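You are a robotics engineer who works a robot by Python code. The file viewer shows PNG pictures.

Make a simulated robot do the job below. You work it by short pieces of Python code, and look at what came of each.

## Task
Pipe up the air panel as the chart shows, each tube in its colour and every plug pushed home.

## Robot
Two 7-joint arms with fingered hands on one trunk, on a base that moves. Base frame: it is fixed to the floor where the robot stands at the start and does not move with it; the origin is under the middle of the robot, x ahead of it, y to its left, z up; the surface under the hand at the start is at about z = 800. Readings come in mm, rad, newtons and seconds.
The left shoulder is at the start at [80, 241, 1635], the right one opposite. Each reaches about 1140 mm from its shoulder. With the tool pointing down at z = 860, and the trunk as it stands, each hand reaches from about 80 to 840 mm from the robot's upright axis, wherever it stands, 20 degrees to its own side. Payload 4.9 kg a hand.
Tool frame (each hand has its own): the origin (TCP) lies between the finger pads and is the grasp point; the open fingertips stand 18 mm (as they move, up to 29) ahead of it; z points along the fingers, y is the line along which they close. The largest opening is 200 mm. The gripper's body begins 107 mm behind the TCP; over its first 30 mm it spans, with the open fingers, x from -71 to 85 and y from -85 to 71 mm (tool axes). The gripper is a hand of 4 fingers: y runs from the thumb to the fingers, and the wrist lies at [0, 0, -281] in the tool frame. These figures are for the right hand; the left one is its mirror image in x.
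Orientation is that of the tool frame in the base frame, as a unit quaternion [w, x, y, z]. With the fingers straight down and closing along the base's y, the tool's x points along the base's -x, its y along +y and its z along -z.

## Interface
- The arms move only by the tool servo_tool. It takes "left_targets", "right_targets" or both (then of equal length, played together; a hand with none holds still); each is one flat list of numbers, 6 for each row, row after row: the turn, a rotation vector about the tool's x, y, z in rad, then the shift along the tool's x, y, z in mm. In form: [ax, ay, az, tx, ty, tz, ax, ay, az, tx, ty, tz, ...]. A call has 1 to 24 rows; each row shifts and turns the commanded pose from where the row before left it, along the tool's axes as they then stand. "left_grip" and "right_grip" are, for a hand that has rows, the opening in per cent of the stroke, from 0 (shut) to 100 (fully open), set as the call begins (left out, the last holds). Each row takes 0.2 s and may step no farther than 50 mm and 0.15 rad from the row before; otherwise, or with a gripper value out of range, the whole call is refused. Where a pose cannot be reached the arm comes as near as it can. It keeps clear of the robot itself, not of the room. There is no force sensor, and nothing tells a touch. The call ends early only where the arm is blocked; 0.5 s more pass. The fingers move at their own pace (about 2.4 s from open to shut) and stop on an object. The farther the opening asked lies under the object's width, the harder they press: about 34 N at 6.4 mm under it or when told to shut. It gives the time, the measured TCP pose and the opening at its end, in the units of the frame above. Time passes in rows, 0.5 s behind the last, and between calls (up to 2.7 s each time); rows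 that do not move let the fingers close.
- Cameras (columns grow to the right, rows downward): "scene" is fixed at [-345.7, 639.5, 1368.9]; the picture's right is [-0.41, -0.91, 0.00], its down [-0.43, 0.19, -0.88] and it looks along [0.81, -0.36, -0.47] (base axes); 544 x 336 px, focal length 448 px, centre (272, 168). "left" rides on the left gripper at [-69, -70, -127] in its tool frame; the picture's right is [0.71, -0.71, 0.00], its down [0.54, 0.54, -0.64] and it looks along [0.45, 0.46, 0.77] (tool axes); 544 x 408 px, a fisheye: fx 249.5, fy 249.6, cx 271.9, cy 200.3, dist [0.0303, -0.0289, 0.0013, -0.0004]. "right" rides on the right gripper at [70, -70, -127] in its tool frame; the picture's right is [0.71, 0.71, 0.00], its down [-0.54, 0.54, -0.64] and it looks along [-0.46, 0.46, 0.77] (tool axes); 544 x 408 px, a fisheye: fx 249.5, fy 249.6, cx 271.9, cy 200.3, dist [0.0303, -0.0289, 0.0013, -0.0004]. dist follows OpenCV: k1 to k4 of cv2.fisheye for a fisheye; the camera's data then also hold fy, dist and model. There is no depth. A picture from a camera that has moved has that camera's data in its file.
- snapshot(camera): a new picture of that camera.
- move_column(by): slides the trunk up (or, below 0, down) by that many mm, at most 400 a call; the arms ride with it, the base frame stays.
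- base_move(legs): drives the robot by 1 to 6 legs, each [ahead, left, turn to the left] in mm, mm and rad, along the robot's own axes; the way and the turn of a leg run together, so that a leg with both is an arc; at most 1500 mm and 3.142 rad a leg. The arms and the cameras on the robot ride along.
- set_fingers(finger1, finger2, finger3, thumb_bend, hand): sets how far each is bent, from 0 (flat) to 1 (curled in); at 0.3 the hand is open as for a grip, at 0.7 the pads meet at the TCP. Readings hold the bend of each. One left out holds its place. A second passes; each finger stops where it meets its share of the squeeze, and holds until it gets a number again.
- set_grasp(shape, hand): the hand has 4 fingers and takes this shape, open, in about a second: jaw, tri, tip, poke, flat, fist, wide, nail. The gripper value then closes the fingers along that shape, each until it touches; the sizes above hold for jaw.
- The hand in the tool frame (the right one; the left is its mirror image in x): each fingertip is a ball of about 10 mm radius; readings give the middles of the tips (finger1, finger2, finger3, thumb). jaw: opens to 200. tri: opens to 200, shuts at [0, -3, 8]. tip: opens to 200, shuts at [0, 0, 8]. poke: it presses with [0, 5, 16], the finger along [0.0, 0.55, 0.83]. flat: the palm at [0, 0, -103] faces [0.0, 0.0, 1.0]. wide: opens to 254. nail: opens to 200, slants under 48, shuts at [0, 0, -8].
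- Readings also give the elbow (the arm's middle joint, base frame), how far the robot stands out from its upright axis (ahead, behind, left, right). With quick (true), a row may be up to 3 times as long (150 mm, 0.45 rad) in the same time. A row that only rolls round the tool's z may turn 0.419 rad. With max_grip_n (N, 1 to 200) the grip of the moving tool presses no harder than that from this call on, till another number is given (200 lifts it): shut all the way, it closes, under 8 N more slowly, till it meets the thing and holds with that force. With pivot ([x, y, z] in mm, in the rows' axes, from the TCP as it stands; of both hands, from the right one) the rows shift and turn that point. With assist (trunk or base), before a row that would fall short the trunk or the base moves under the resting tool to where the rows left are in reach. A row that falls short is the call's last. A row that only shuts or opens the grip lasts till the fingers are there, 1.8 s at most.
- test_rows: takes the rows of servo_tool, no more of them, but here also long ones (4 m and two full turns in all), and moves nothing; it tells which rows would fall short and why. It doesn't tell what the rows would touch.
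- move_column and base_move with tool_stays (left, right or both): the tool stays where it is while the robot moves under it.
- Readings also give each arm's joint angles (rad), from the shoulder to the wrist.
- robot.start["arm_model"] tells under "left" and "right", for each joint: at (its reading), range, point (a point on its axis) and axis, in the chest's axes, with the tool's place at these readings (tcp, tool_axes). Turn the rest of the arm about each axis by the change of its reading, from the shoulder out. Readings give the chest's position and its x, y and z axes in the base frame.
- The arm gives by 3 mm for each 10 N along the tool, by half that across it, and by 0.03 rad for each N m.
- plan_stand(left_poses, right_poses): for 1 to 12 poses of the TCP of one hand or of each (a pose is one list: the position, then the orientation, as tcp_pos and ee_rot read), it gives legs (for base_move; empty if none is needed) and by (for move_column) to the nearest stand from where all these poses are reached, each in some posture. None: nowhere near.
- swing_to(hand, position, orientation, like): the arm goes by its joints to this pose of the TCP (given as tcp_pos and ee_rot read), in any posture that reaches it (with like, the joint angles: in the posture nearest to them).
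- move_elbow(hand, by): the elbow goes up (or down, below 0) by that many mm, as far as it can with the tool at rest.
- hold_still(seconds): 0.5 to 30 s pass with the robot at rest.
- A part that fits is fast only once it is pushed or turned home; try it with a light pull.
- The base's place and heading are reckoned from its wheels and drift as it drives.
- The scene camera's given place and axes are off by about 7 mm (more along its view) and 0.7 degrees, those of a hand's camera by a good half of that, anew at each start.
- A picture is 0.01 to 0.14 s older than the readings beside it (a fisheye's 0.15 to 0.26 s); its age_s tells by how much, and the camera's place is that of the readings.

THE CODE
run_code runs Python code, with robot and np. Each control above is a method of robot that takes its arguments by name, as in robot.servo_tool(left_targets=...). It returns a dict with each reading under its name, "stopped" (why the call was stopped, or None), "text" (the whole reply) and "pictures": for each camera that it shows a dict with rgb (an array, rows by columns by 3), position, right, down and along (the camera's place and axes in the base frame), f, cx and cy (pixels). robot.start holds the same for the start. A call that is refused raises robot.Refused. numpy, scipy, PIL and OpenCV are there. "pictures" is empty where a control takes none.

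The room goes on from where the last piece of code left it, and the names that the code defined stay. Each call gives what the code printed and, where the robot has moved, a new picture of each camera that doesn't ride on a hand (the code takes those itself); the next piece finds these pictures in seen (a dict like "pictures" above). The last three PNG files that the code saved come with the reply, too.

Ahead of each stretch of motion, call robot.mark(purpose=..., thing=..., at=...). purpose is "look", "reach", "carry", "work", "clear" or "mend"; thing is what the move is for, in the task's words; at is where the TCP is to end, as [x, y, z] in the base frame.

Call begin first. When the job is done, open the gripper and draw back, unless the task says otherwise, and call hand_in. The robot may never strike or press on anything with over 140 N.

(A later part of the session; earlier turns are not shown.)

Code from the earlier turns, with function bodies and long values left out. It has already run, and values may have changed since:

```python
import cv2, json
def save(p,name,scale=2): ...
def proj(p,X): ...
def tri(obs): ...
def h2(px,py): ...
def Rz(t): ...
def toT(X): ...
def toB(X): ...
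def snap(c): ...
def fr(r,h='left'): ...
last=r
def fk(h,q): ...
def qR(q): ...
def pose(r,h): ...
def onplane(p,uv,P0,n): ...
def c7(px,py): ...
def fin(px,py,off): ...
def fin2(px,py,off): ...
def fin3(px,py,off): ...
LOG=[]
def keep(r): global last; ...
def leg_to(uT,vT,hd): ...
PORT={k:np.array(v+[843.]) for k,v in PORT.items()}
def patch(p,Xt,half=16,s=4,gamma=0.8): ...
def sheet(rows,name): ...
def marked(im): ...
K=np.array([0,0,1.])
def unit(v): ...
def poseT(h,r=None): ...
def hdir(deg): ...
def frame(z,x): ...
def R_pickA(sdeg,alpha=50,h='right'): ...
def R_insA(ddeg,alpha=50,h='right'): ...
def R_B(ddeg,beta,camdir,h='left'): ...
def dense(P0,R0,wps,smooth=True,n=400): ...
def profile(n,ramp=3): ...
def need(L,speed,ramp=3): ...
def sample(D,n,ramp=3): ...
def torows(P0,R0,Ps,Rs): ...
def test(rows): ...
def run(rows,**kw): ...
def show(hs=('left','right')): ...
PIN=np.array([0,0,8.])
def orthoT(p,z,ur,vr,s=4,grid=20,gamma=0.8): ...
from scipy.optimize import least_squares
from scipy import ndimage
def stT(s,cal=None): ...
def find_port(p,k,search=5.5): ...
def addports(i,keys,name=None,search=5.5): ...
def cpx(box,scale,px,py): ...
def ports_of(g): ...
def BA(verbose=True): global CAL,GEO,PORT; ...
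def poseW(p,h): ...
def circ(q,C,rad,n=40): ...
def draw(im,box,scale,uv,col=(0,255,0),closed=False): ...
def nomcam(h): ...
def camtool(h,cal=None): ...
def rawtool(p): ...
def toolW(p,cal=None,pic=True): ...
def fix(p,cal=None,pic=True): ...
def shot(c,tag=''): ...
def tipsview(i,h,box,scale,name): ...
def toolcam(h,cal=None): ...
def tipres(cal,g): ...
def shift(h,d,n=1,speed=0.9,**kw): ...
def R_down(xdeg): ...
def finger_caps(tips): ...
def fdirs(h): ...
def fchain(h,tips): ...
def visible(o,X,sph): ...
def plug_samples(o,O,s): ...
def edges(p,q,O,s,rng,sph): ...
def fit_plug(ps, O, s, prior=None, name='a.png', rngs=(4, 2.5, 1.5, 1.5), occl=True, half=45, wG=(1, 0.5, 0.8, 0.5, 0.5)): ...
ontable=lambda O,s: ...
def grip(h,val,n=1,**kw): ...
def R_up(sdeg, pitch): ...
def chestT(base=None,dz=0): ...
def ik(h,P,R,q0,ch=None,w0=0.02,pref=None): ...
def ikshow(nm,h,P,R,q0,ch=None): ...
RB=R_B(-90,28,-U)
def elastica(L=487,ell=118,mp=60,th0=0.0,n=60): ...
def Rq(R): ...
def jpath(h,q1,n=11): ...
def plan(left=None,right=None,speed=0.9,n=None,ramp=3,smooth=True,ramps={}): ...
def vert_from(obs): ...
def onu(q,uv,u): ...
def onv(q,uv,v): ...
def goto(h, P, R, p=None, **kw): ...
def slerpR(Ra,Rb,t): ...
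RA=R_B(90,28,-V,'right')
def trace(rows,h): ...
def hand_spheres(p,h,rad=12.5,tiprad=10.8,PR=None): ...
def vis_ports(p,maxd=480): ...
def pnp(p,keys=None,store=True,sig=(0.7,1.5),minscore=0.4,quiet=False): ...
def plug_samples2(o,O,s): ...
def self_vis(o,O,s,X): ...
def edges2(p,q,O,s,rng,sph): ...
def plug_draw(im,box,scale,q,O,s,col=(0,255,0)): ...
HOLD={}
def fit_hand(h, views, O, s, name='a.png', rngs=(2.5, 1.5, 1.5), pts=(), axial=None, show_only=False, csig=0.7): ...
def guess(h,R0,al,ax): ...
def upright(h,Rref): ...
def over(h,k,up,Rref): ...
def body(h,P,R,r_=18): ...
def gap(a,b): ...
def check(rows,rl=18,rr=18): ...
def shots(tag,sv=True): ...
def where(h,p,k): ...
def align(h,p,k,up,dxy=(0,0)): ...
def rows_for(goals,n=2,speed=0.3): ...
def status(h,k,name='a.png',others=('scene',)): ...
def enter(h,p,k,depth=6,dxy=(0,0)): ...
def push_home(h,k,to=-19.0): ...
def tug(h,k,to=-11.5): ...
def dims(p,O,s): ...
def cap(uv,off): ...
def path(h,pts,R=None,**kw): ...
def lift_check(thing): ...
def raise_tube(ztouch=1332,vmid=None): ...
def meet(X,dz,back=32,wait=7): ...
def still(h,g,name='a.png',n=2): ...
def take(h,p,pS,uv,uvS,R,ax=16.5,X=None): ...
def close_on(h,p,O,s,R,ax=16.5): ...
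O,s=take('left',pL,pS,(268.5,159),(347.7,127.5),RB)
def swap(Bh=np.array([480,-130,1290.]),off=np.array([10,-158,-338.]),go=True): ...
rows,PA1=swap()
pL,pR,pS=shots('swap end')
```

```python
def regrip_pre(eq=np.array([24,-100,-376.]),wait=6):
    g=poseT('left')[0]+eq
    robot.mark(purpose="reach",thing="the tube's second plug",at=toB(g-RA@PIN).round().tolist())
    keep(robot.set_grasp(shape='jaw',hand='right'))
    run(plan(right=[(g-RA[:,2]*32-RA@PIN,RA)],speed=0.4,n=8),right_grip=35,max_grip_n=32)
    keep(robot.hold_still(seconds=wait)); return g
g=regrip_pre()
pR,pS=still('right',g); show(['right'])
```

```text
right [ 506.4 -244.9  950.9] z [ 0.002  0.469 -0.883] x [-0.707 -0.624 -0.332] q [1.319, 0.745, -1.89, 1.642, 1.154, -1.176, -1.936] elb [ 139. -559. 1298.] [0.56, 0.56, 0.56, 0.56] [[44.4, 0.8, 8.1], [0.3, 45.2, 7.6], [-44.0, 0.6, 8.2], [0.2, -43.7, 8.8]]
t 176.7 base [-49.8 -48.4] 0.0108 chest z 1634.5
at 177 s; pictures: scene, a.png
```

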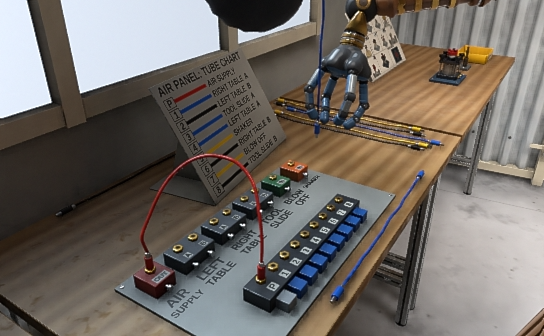

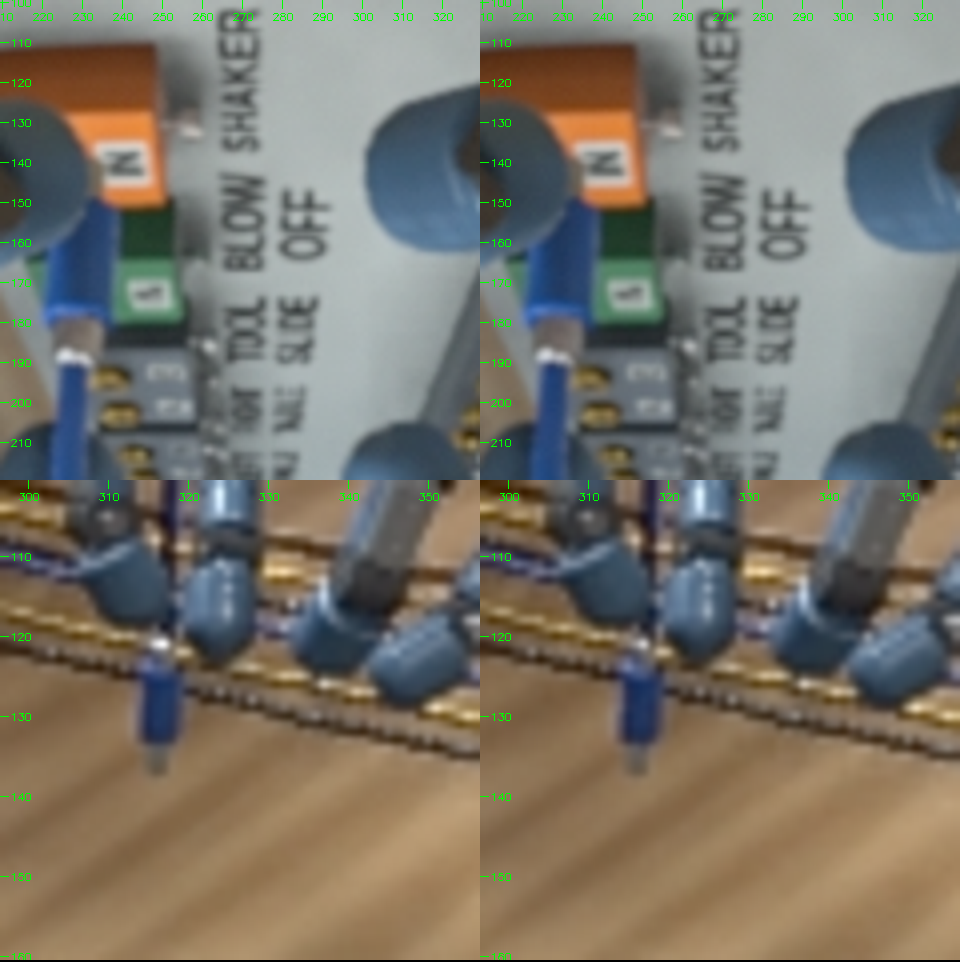

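```python
O,s=take('right',pR,pS,(230,164),(316.3,128),RA)
P,R=toolW(pR); print([toT(P+R@np.array(t)).round() for t in last['right_fingertips']])
pL=shot('left','pre'); save(pL,'b.png'); save(pR,'c.png')
```

```text
tri [ 536.6 -225.1  918.1] [array([-0.4,  0.3]), array([0.1, 0.1])]
plug O [ 535.96 -223.62  906.22] s [-0.015  0.044 -0.999] sd [0.22 0.45 0.28] [1.5 1.2] n [25, 37] cost 14.9
[array([ 474., -268.,  930.]), array([ 474., -213.,  959.]), array([ 537., -213.,  959.]), array([ 537., -268.,  929.])]
at 180 s; pictures: a.png, b.png, c.png
```

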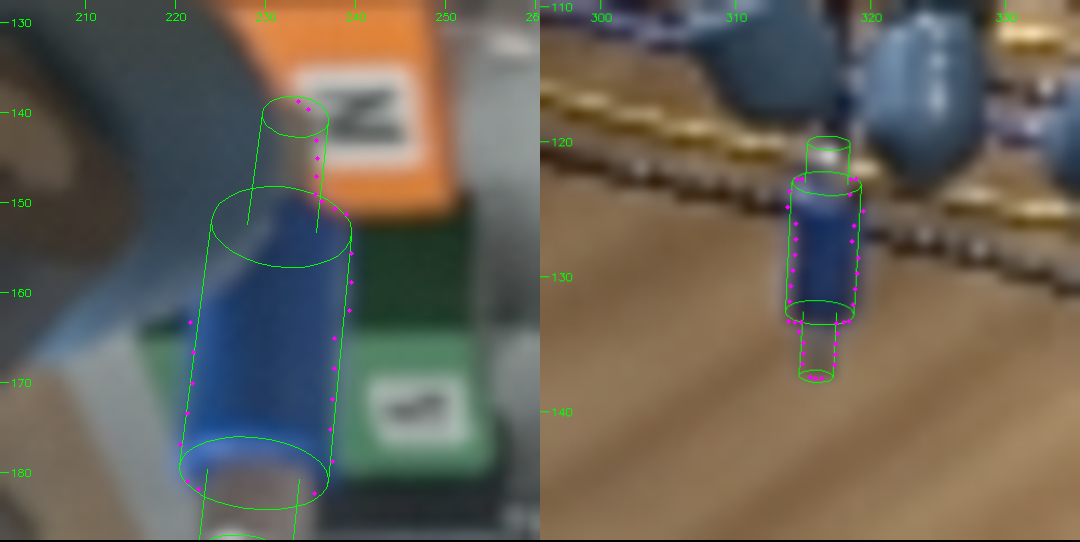

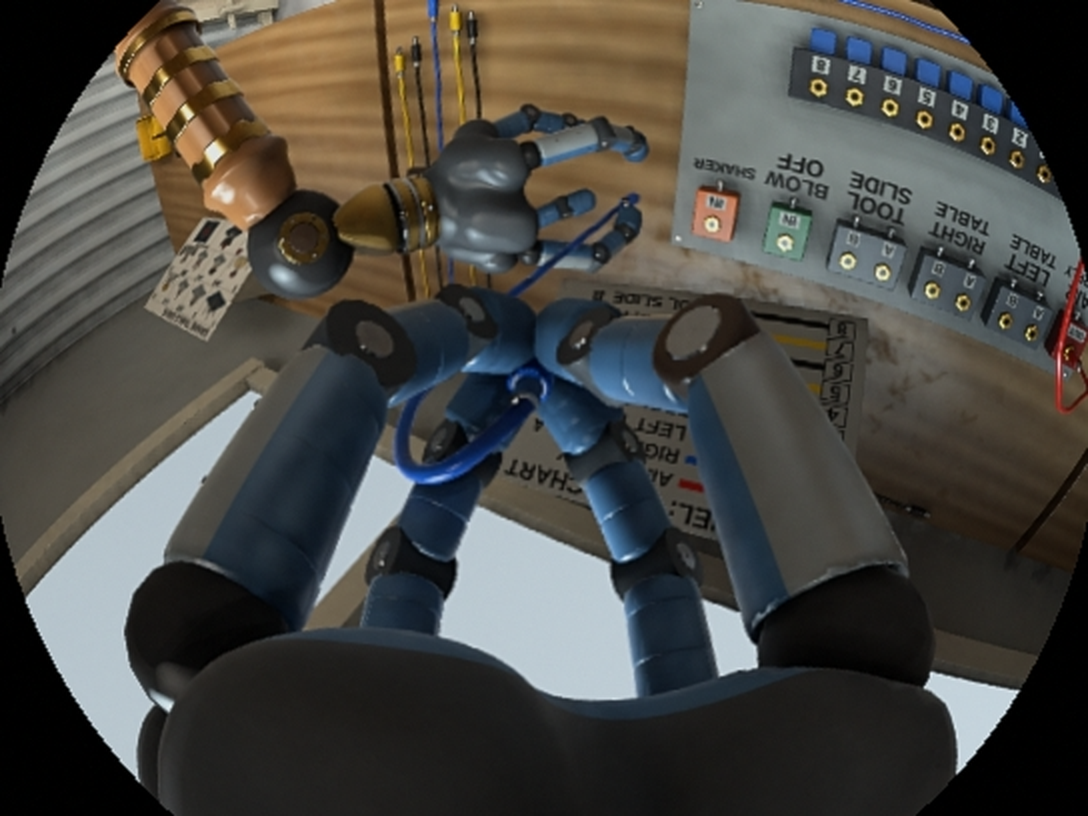

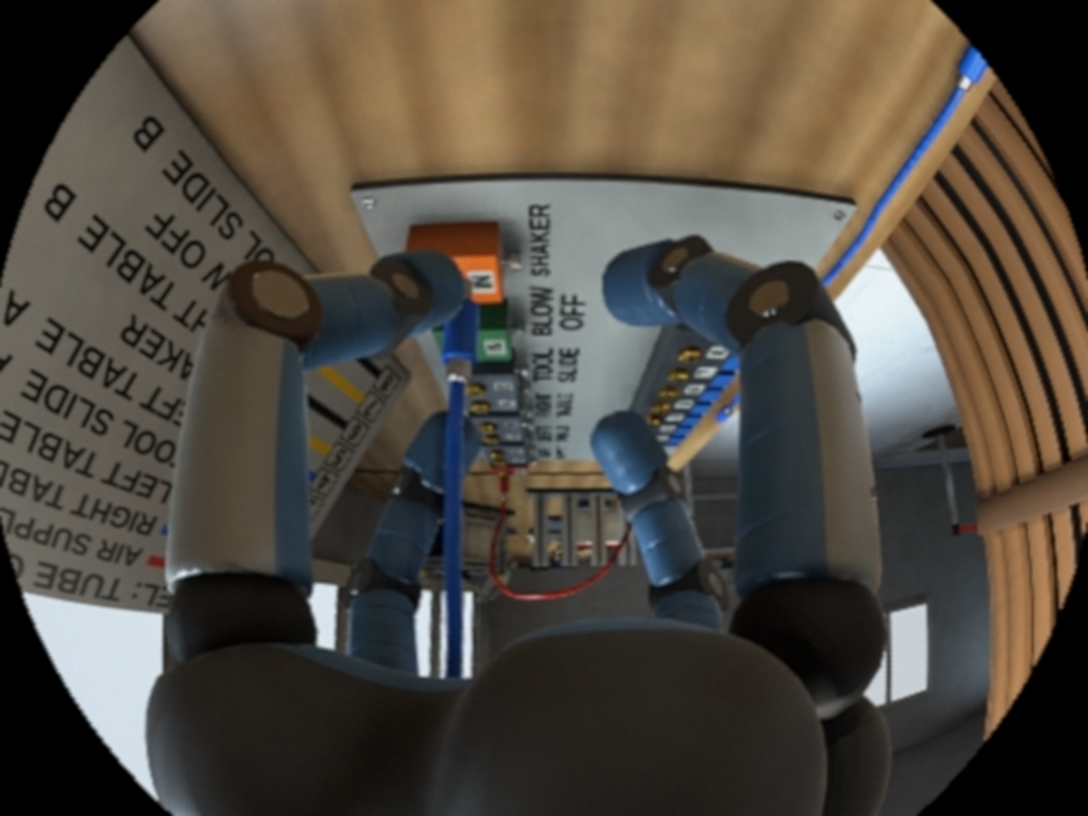

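```python
g=O+16.5*K+np.array([2,3,0])
r=goto('right',g-RA[:,2]*22-RA@PIN,RA,pR,speed=0.25); keep(robot.hold_still(seconds=2))
pR,pS=still('right',g)
```

```text
at 187 s; pictures: scene, a.png
```

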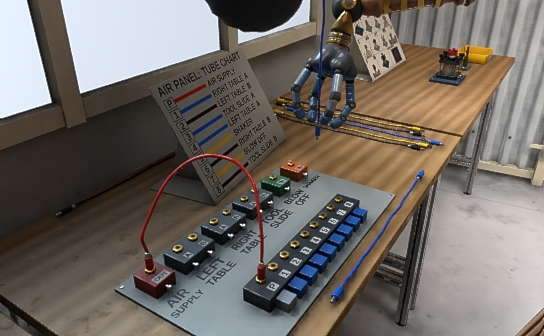

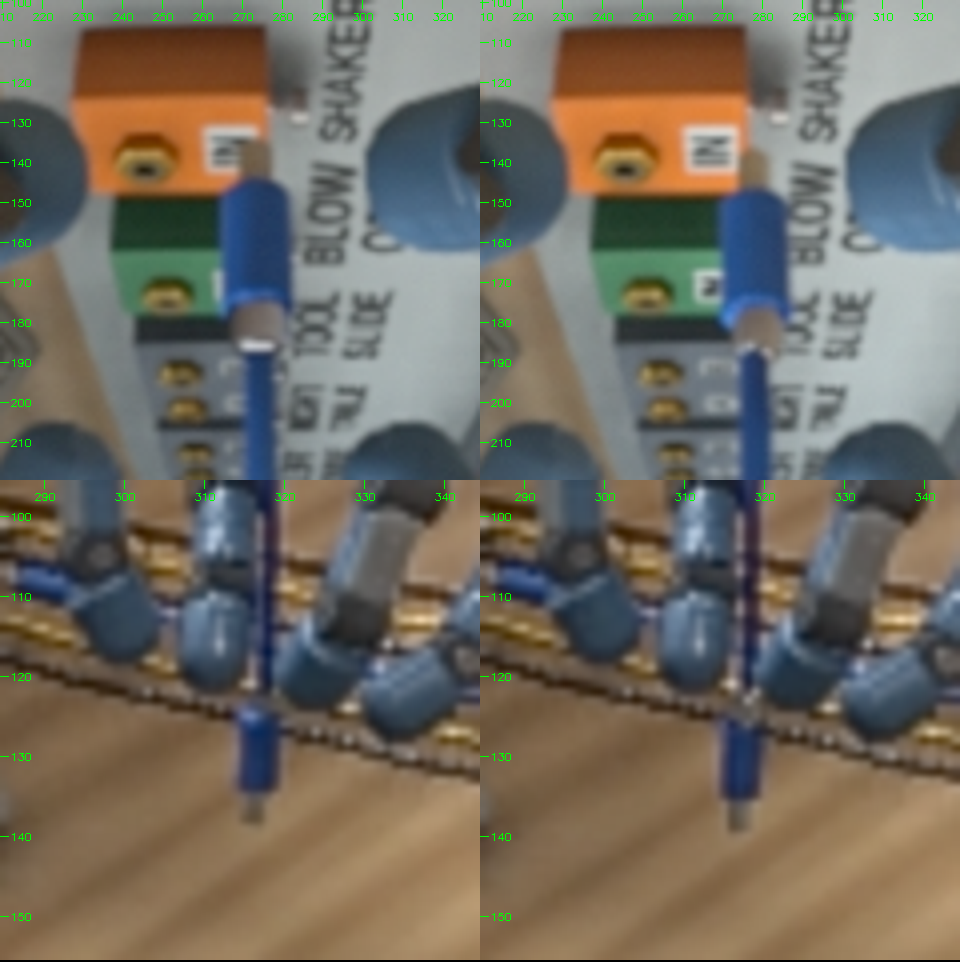

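```python
O,s=take('right',pR,pS,(277.5,163),(317,129.5),RA)
O=O+np.array([1.5,0,0]); print('eq',O-poseT('left')[0])
pR=close_on('right',pR,O,-K,RA)
```

```text
tri [ 531.5 -219.2  917.4] [array([-0.4,  0.2]), array([0.1, 0.1])]
plug O [ 530.59 -216.66  904.36] s [ 0.003  0.053 -0.999] sd [0.14 0.45 0.29] [1.5 0.9] n [35, 37] cost 18.9
eq [  50.71882904  -90.45562548 -387.14374679]
right width 8.8 [[12.4, -0.5, 8.4], [0.5, 14.0, 8.5], [-15.3, 0.1, 7.3], [-0.3, -11.1, 6.7]]
right O [ 0.89 -1.53 24.56] s [ 0.139 -0.156  0.978] tilt 12.1 tip [ 2.7  -3.56 37.27] sd tip [0.45 0.44 0.73] sd ang [0.6 0.6] axial 17.3 off [0.1 0.3 0. ] n [34]
at 190 s; pictures: scene, a.png, b.png
```

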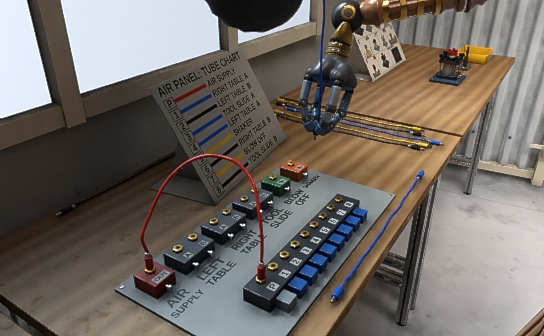

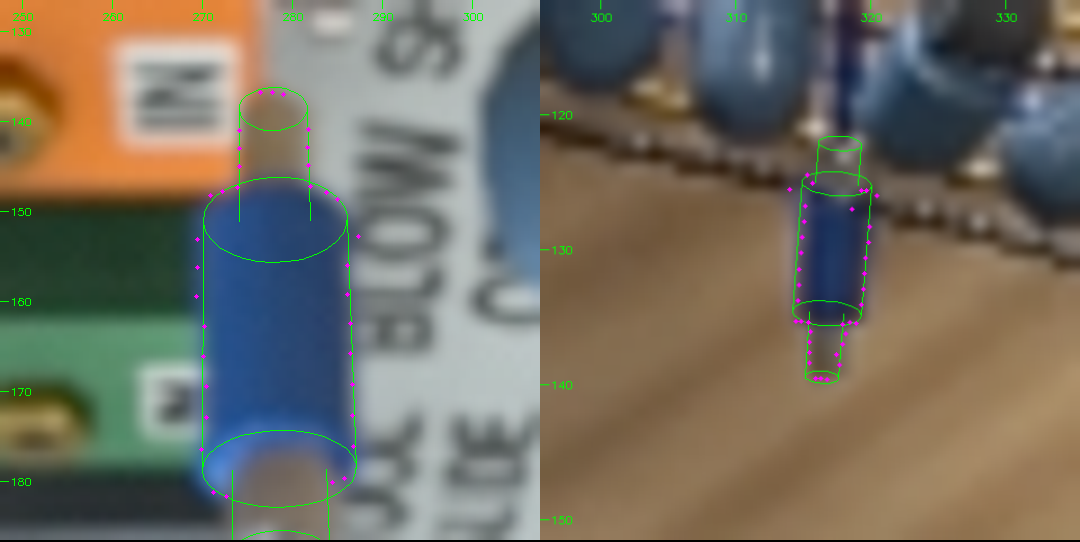

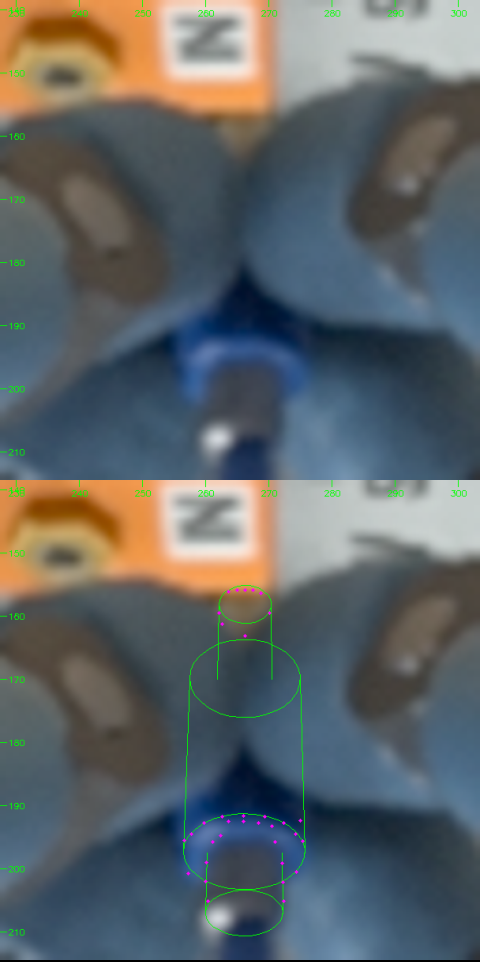

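```python
def cmask(p,col):
    a=np.asarray(p['rgb']).astype(float); R_,G_,B_=a[...,0],a[...,1],a[...,2]
    if col=='red': return (R_>1.9*G_)&(R_>1.9*B_)&(R_>45)
    if col=='blue': return (B_>1.7*R_)&(B_>1.45*G_)&(B_>50)
    if col=='yellow': return (R_>2.4*B_)&(G_>1.9*B_)&(R_>80)&(G_>0.68*R_)
    return a.max(-1)<45
ARCH={}
def arch_curve(a,b,x,n=60):
    A,B=PORT[a]+34*K,PORT[b]+34*K; t=np.linspace(0,1,n)[:,None]; from math import comb
    C=[A,A+K*x[0],*x[2:].reshape(-1,3),B+K*x[1],B]; m=len(C)-1
    return sum(comb(m,i)*t**i*(1-t)**(m-i)*c for i,c in enumerate(C))
def fit_arch(a,b,col,ps,lean=(0,-60),name='c.png',x0=None):
    A,B=PORT[a],PORT[b]; l=np.r_[lean,0]
    if x0 is None: x0=np.r_[70,70,A+K*230+l*.8+(B-A)*.05,(A+B)/2+K*300+l*1.4,B+K*230+l*.8+(A-B)*.05]
    D=[ndimage.distance_transform_edt(~cmask(p,col)) for p in ps]; qs=[fix(p) for p in ps]; sph=[np.vstack([hand_spheres(p,h,15,14) for h in('left','right')]) for p in ps]
    x=x0
    for fs in(12,5,2):
        X=toB(arch_curve(a,b,x)); vis=[visible(q['position'],X,S_) for q,S_ in zip(qs,sph)]
        def res(x):
            X=arch_curve(a,b,x); out=[]
            for q,d,v in zip(qs,D,vis):
                uv=proj(q,toB(X)); ins=(uv[:,0]>2)&(uv[:,0]<d.shape[1]-3)&(uv[:,1]>2)&(uv[:,1]<min(d.shape[0],325)-3)
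                out.append(ndimage.map_coordinates(d,[uv[:,1],uv[:,0]],order=1,mode='nearest')*v*ins)
            return np.r_[np.concatenate(out),(np.linalg.norm(np.diff(X,axis=0),axis=1).sum()-475)/4,(x-x0)/80]
        x=least_squares(res,x,loss='cauchy',f_scale=fs,x_scale=30).x
    X=arch_curve(a,b,x); ARCH[(a,b)]=X; ims=[]
    for p,q in zip(ps,qs):
        im=np.ascontiguousarray(np.asarray(p['rgb']).astype(np.uint8)[:336]).copy()
        for uv in proj(q,toB(X[::2])): cv2.circle(im,(int(uv[0]+.5),int(uv[1]+.5)),1,(0,255,0),-1)
        ims.append(im)
    if name: sheet([ims],name)
    print(X[::6].round().astype(int).tolist())
idA=[p for p in LOG if p['tag']=='after AS']; idS=[p for p in LOG if p['tag']=='swap end'][-3:]
fit_arch('P','AS','red',[idA[0],idA[2],idS[1]])
```

```text
[[387, 246, 880], [394, 237, 925], [413, 215, 968], [442, 192, 997], [478, 180, 1013], [515, 189, 1018], [546, 218, 1014], [567, 259, 995], [573, 300, 958], [568, 326, 908]]
at 190 s; pictures: c.png
```

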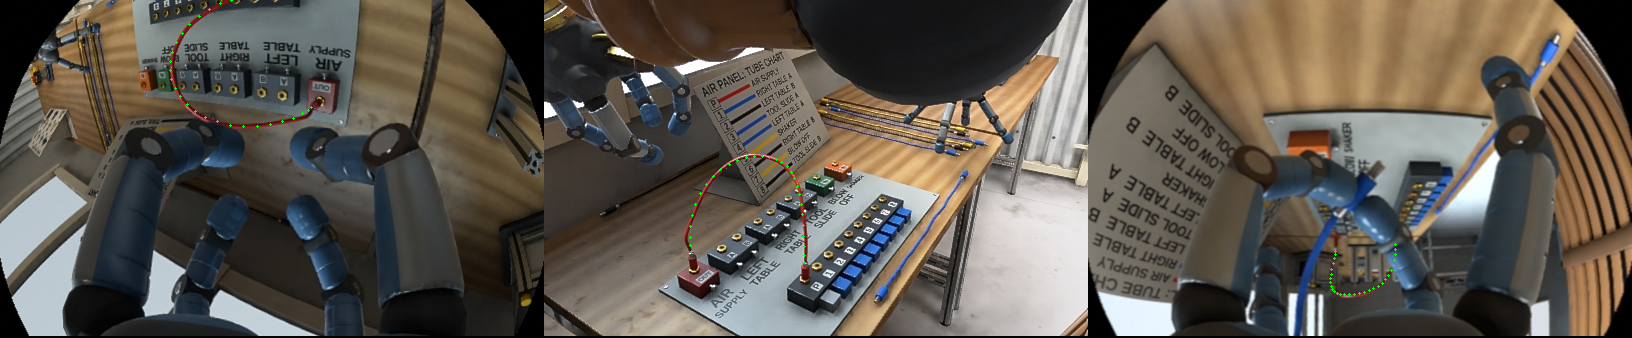

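```python
show()
pL,pR,pS=shots('before carry bl1')
```

```text
left [ 480.3 -127.  1290.3] z [-0.003 -0.474 -0.88 ] x [ 0.707  0.622 -0.337] q [0.538, 0.787, -1.241, 2.11, 1.101, -1.693, 0.503] elb [ 327.  330. 1330.] [0.69, 0.7, 0.69, 0.68] [[-13.3, -1.0, 6.7], [-1.1, 12.9, 6.8], [12.8, 1.1, 6.7], [0.2, -12.8, 6.7]]
right [ 532.6 -219.9  926.9] z [ 0.002  0.469 -0.883] x [-0.707 -0.624 -0.332] q [1.199, 0.71, -1.822, 1.529, 1.15, -1.145, -1.953] elb [ 173. -536. 1289.] [0.69, 0.69, 0.68, 0.68] [[12.4, -0.5, 8.4], [0.5, 14.0, 8.5], [-15.3, 0.1, 7.3], [-0.3, -11.1, 6.7]]
t 189.8 base [-49.8 -48.4] 0.0108 chest z 1634.4
at 194 s; pictures: left.png, right.png, scene.png
```

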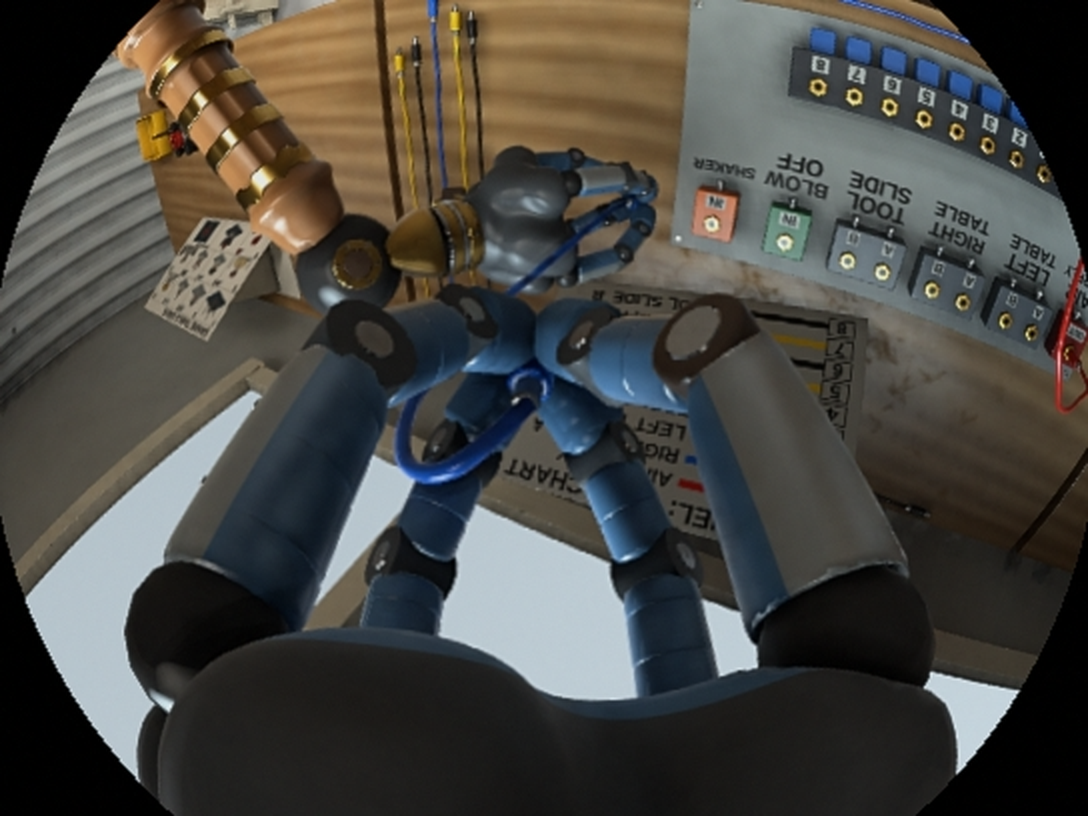

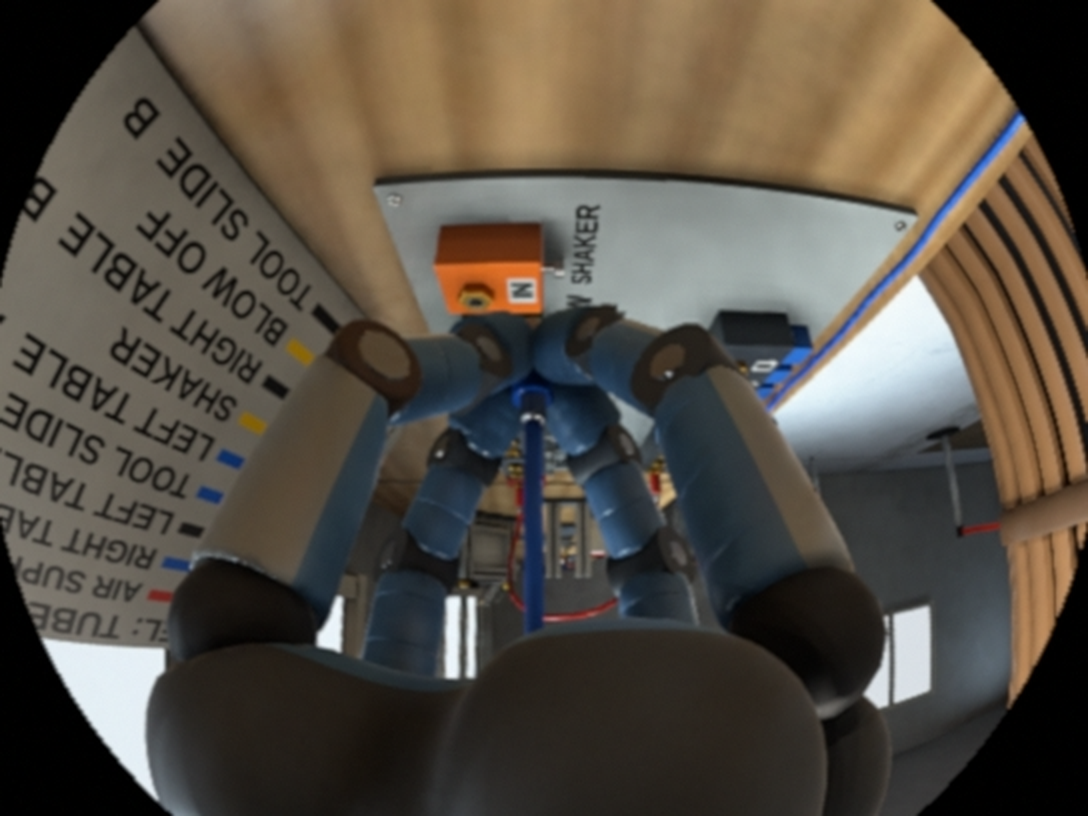

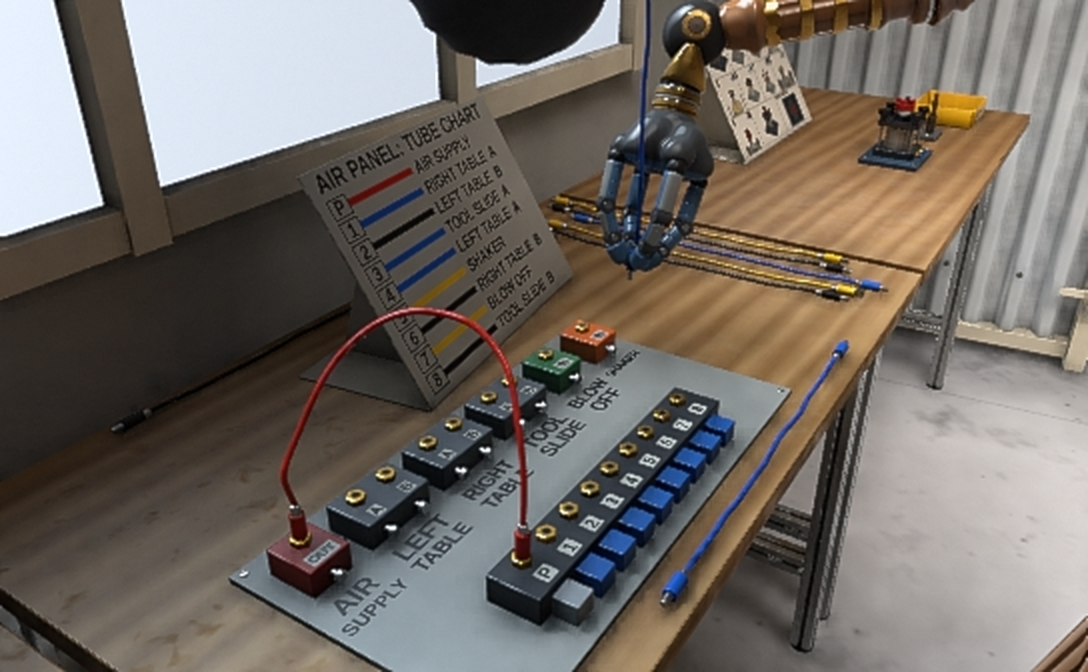

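```python
HOLD['left']=(np.array([2.3,-2.0,23.6]),unit(np.array([0.10,-0.16,0.98])))
def yawR(R,deg): return Rz(np.radians(deg))@R
def camT(h,P,R):
    o,C=camtool(h); return P+R@o, C@R.T
def view_eval(poses,h,X,rad=0):
    o,C=camT(h,*poses[h]); S_=np.vstack([body(k,*poses[k],13) for k in poses if True])
    d=X-o; L=np.linalg.norm(d); d/=L
    own=body(h,*poses[h],13)[:-5]; oth=body('left' if h=='right' else 'right',*poses['left' if h=='right' else 'right'],13)
    m=1e9
    for S in (own,oth):
        t=np.clip((S[:,:3]-o)@d,0,L); m=min(m,(np.linalg.norm(o+t[:,None]*d-S[:,:3],axis=1)-S[:,3]).min())
    c=C@d; th=np.arccos(c[2]); uv=np.array([272,200])+249.5*th*c[:2]/np.linalg.norm(c[:2])
    return round(L),round(m),uv.round().astype(int).tolist()
def archgap(h,P,R):
    S_=body(h,P,R,13); return {k:round((np.linalg.norm(S_[:,None,:3]-X[None],axis=2)-S_[:,None,3]).min()) for k,X in ARCH.items()}
for yl in (-20,0,25,45,70):
  for yr in (0,25):
    ps={'left':over('left','1',20,yawR(RB,yl)),'right':over('right','RA',20,yawR(RA,yr))}
    print(yl,yr,'L sees R stem',view_eval(ps,'left',PORT['RA']+K*23),'R sees L stem',view_eval(ps,'right',PORT['1']+K*23),'own port',view_eval(ps,'left',PORT['1']),view_eval(ps,'right',PORT['RA']),'gap',round(gap(body('left',*ps['left']),body('right',*ps['right']))),archgap('left',*ps['left']),archgap('right',*ps['right']))
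```

```text
-20 0 L sees R stem (324, 7, [286, 285]) R sees L stem (288, 6, [432, 198]) own port (205, 2, [279, 146]) (210, 10, [266, 142]) gap 62 {('P', 'AS'): -6} {('P', 'AS'): 7}
-20 25 L sees R stem (324, 7, [286, 285]) R sees L stem (319, -5, [382, 234]) own port (205, 2, [279, 146]) (210, 10, [266, 142]) gap 71 {('P', 'AS'): -6} {('P', 'AS'): 13}
0 0 L sees R stem (328, 3, [237, 275]) R sees L stem (288, 5, [432, 198]) own port (205, 2, [279, 146]) (210, 10, [266, 142]) gap 69 {('P', 'AS'): -2} {('P', 'AS'): 7}
0 25 L sees R stem (328, 3, [237, 275]) R sees L stem (319, -5, [382, 234]) own port (205, 2, [279, 146]) (210, 10, [266, 142]) gap 75 {('P', 'AS'): -2} {('P', 'AS'): 13}
25 0 L sees R stem (322, -2, [181, 248]) R sees L stem (288, 6, [432, 198]) own port (205, 2, [279, 146]) (210, 10, [266, 142]) gap 73 {('P', 'AS'): -9} {('P', 'AS'): 7}
25 25 L sees R stem (322, -2, [181, 248]) R sees L stem (319, -5, [382, 234]) own port (205, 2, [279, 146]) (210, 10, [266, 142]) gap 71 {('P', 'AS'): -9} {('P', 'AS'): 13}
45 0 L sees R stem (309, -2, [141, 216]) R sees L stem (288, 9, [432, 198]) own port (205, 2, [279, 146]) (210, 10, [266, 142]) gap 76 {('P', 'AS'): -7} {('P', 'AS'): 7}
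45 25 L sees R stem (309, -2, [141, 216]) R sees L stem (319, -5, [382, 234]) own port (205, 2, [279, 146]) (210, 10, [266, 142]) gap 77 {('P', 'AS'): -7} {('P', 'AS'): 13}
70 0 L sees R stem (285, 5, [102, 163]) R sees L stem (288, 5, [432, 198]) own port (205, 2, [279, 146]) (210, 10, [266, 142]) gap 77 {('P', 'AS'): 0} {('P', 'AS'): 7}
70 25 L sees R stem (285, 6, [102, 163]) R sees L stem (319, -5, [382, 234]) own port (205, 2, [279, 146]) (210, 10, [266, 142]) gap 87 {('P', 'AS'): 0} {('P', 'AS'): 13}
at 194 s; pictures: none, as the robot has not moved
```

```python
def along(rows):
    for h in rows:
        T=trace(rows,h); print(h,'arch gap',[min(archgap(h,*a).values()) for a in T][::2])
PL,RL=over('left','1',20,RB); PR,RR=over('right','RA',20,RA)
print(PL.round(),PR.round())
wl=[(np.array([410,30,1080.]),slerpR(RB,RL,0.5)),(np.array([372,150,935.]),RL),(PL,RL)]
wr=[(np.array([548,-60,940.]),slerpR(RA,RR,0.5)),(np.array([560,90,925.]),RR),(PR,RR)]
rows=plan(left=wl,right=wr,speed=0.85); check(rows); along(rows); test(rows)
```

```text
[386. 209. 902.] [564. 154. 903.]
dist [370, 323, 268, 224, 197, 189, 194, 187] gap [167, 134, 96, 64, 57, 64, 73, 70]
left arch gap [370, 315, 242, 172, 107, 54, 11, 0]
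right arch gap [370, 328, 272, 215, 158, 101, 48, 12]
16 rows; every row is in reach
left fingertips at the last pose, as now bent (base frame): [[210.0, 369.0, 896.0], [226.0, 377.0, 897.0], [217.0, 393.0, 894.0], [201.0, 384.0, 893.0]]
right fingertips at the last pose, as now bent (base frame): [[386.0, 421.0, 894.0], [376.0, 434.0, 897.0], [394.0, 447.0, 898.0], [402.0, 430.0, 893.0]]
at 197 s; pictures: scene
```

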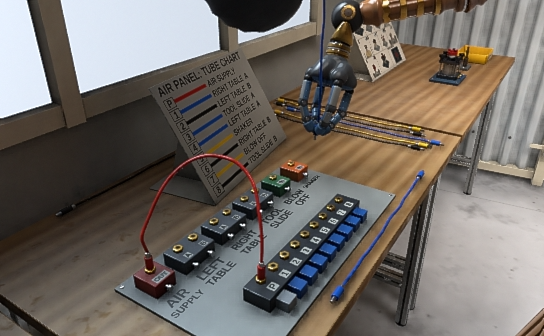

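```python
robot.mark(purpose="carry",thing="blue tube to port 1 and RIGHT TABLE A",at=toB(PL).round().tolist())
r=run(rows)
pL,pR,pS=shots('hover bl1'); pnp(pL); pnp(pR); show()
```

```text
pnp 131 left [-0.24  0.02  0.4 ] [-0.6 -0.3 -0.4] {'4': 0.13, '5': 0.02, '6': 0.05, '7': 0.21}
pnp 132 right [-0.25 -0.76 -0.21] [ 1.9  1.1 -0.4] {'1': 0.29, '2': 0.39, '3': 0.03, '4': 0.3, '5': 0.47, 'RA': 0.04, 'RB': 0.33, 'TA': 0.45}
left [384.8 206.4 900.3] z [ 0.042 -0.186 -0.982] x [ 0.715  0.692 -0.101] q [1.532, 0.834, -2.276, 1.885, 0.733, -1.159, -0.073] elb [  70.  508. 1312.] [0.69, 0.7, 0.69, 0.68] [[-13.1, -2.4, 7.5], [-1.8, 13.1, 5.7], [12.8, 1.1, 6.7], [0.2, -12.8, 6.7]]
right [562.4 152.9 903.8] z [-0.015  0.207 -0.978] x [-0.705 -0.696 -0.136] q [-0.031, 0.796, -1.408, 0.99, 0.951, -1.103, -1.332] elb [ 351. -235. 1326.] [0.7, 0.69, 0.69, 0.68] [[12.0, 1.0, 6.2], [-0.6, 14.3, 7.7], [-15.3, 0.1, 7.3], [-0.3, -11.1, 6.7]]
t 201.1 base [-49.8 -48.4] 0.0108 chest z 1635.3
at 202 s; pictures: scene, left.png, right.png, scene.png
```

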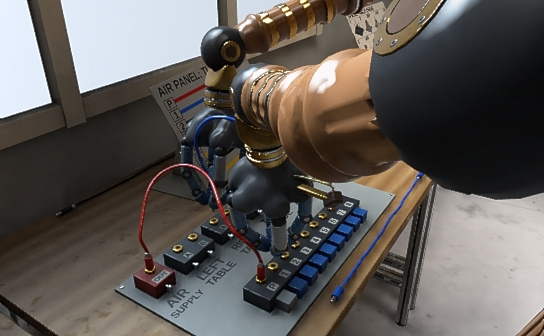

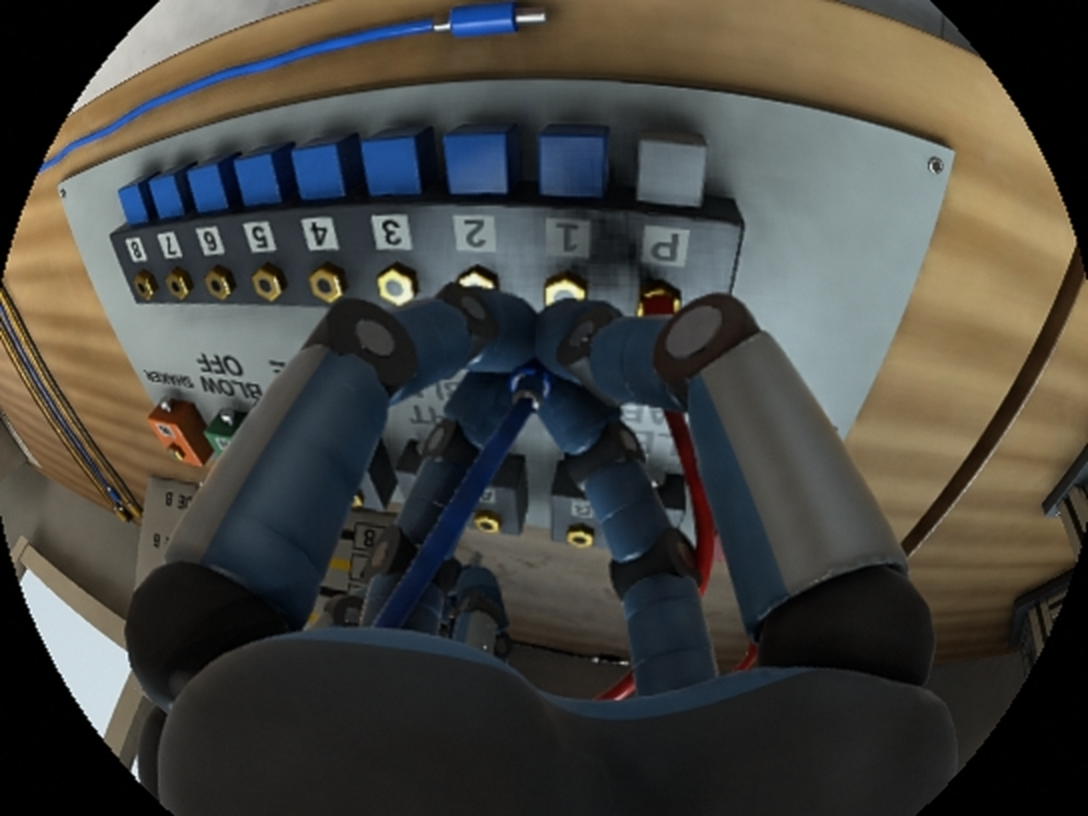

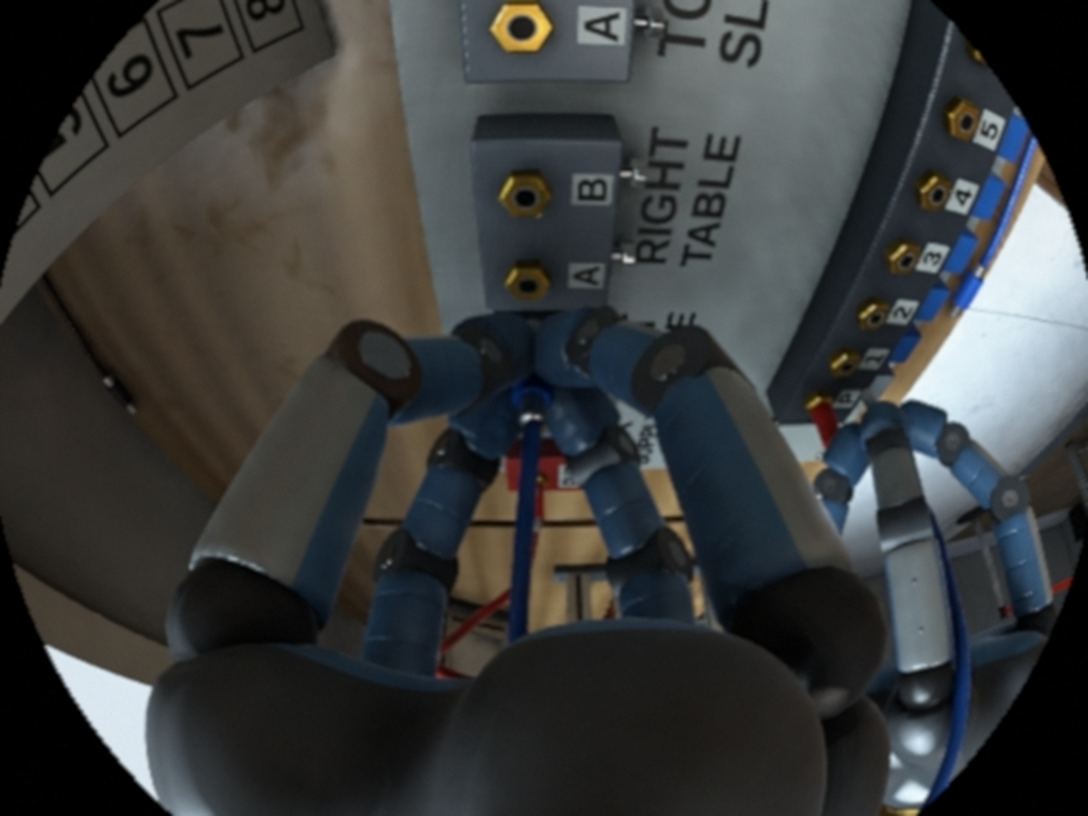

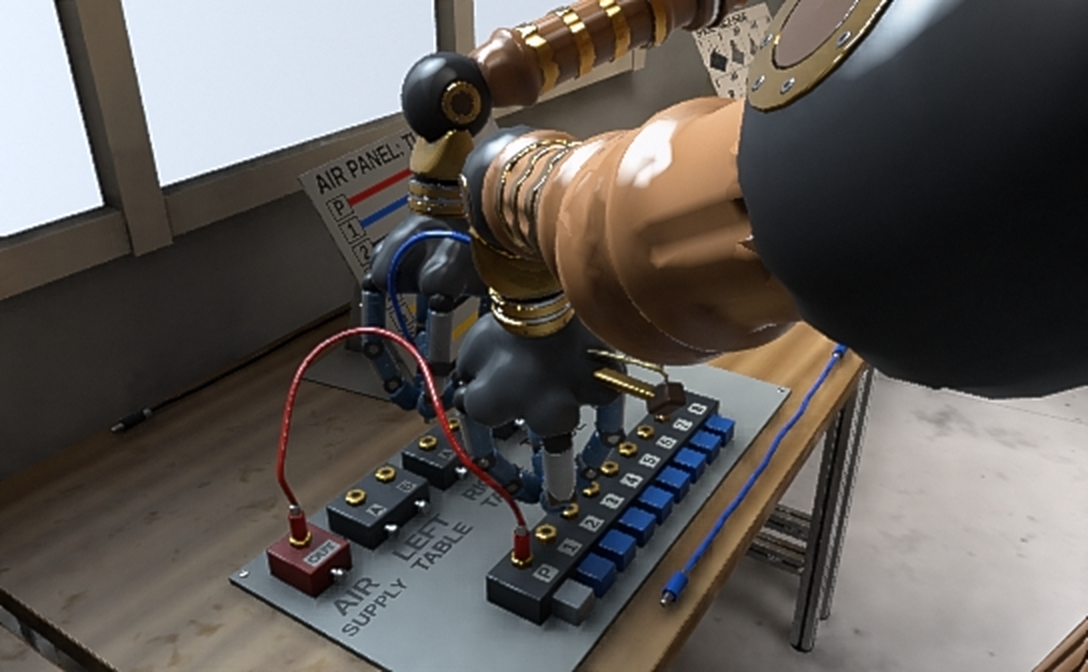

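```python
H0=dict(HOLD)
fit_hand('left',[(pL,pL),(pR,pL),(pS,pL)],*HOLD['left'],axial=16.5,name='a.png')
fit_hand('right',[(pR,pR),(pL,pR),(pS,pR)],*HOLD['right'],axial=17,name='b.png')
where('left',pL,'1'); where('right',pR,'RA')
```

```text
left O [ 1.72 -1.42 22.48] s [ 0.11  -0.079  0.991] tilt 7.8 tip [ 3.15 -2.45 35.36] sd tip [0.32 1.55 0.38] sd ang [0.6 2.4] axial 16.0 off [-0.1  0.3  0. ] n [26, 23, 0]
right O [ 0.26 -2.39 24.38] s [ 0.119 -0.187  0.975] tilt 12.8 tip [ 1.8  -4.83 37.06] sd tip [0.31 0.43 0.26] sd ang [0.6 0.8] axial 17.9 off [0.2 0.6 0.1] n [34, 30, 22]
left 1 tip-port [-0.86 -4.38 19.62] lean deg (u,v) [ 3.7 -3.1]
right RA tip-port [-0.74 -1.38 20.89] lean deg (u,v) [ 1.9 -0.5]
at 202 s; pictures: a.png, b.png
```

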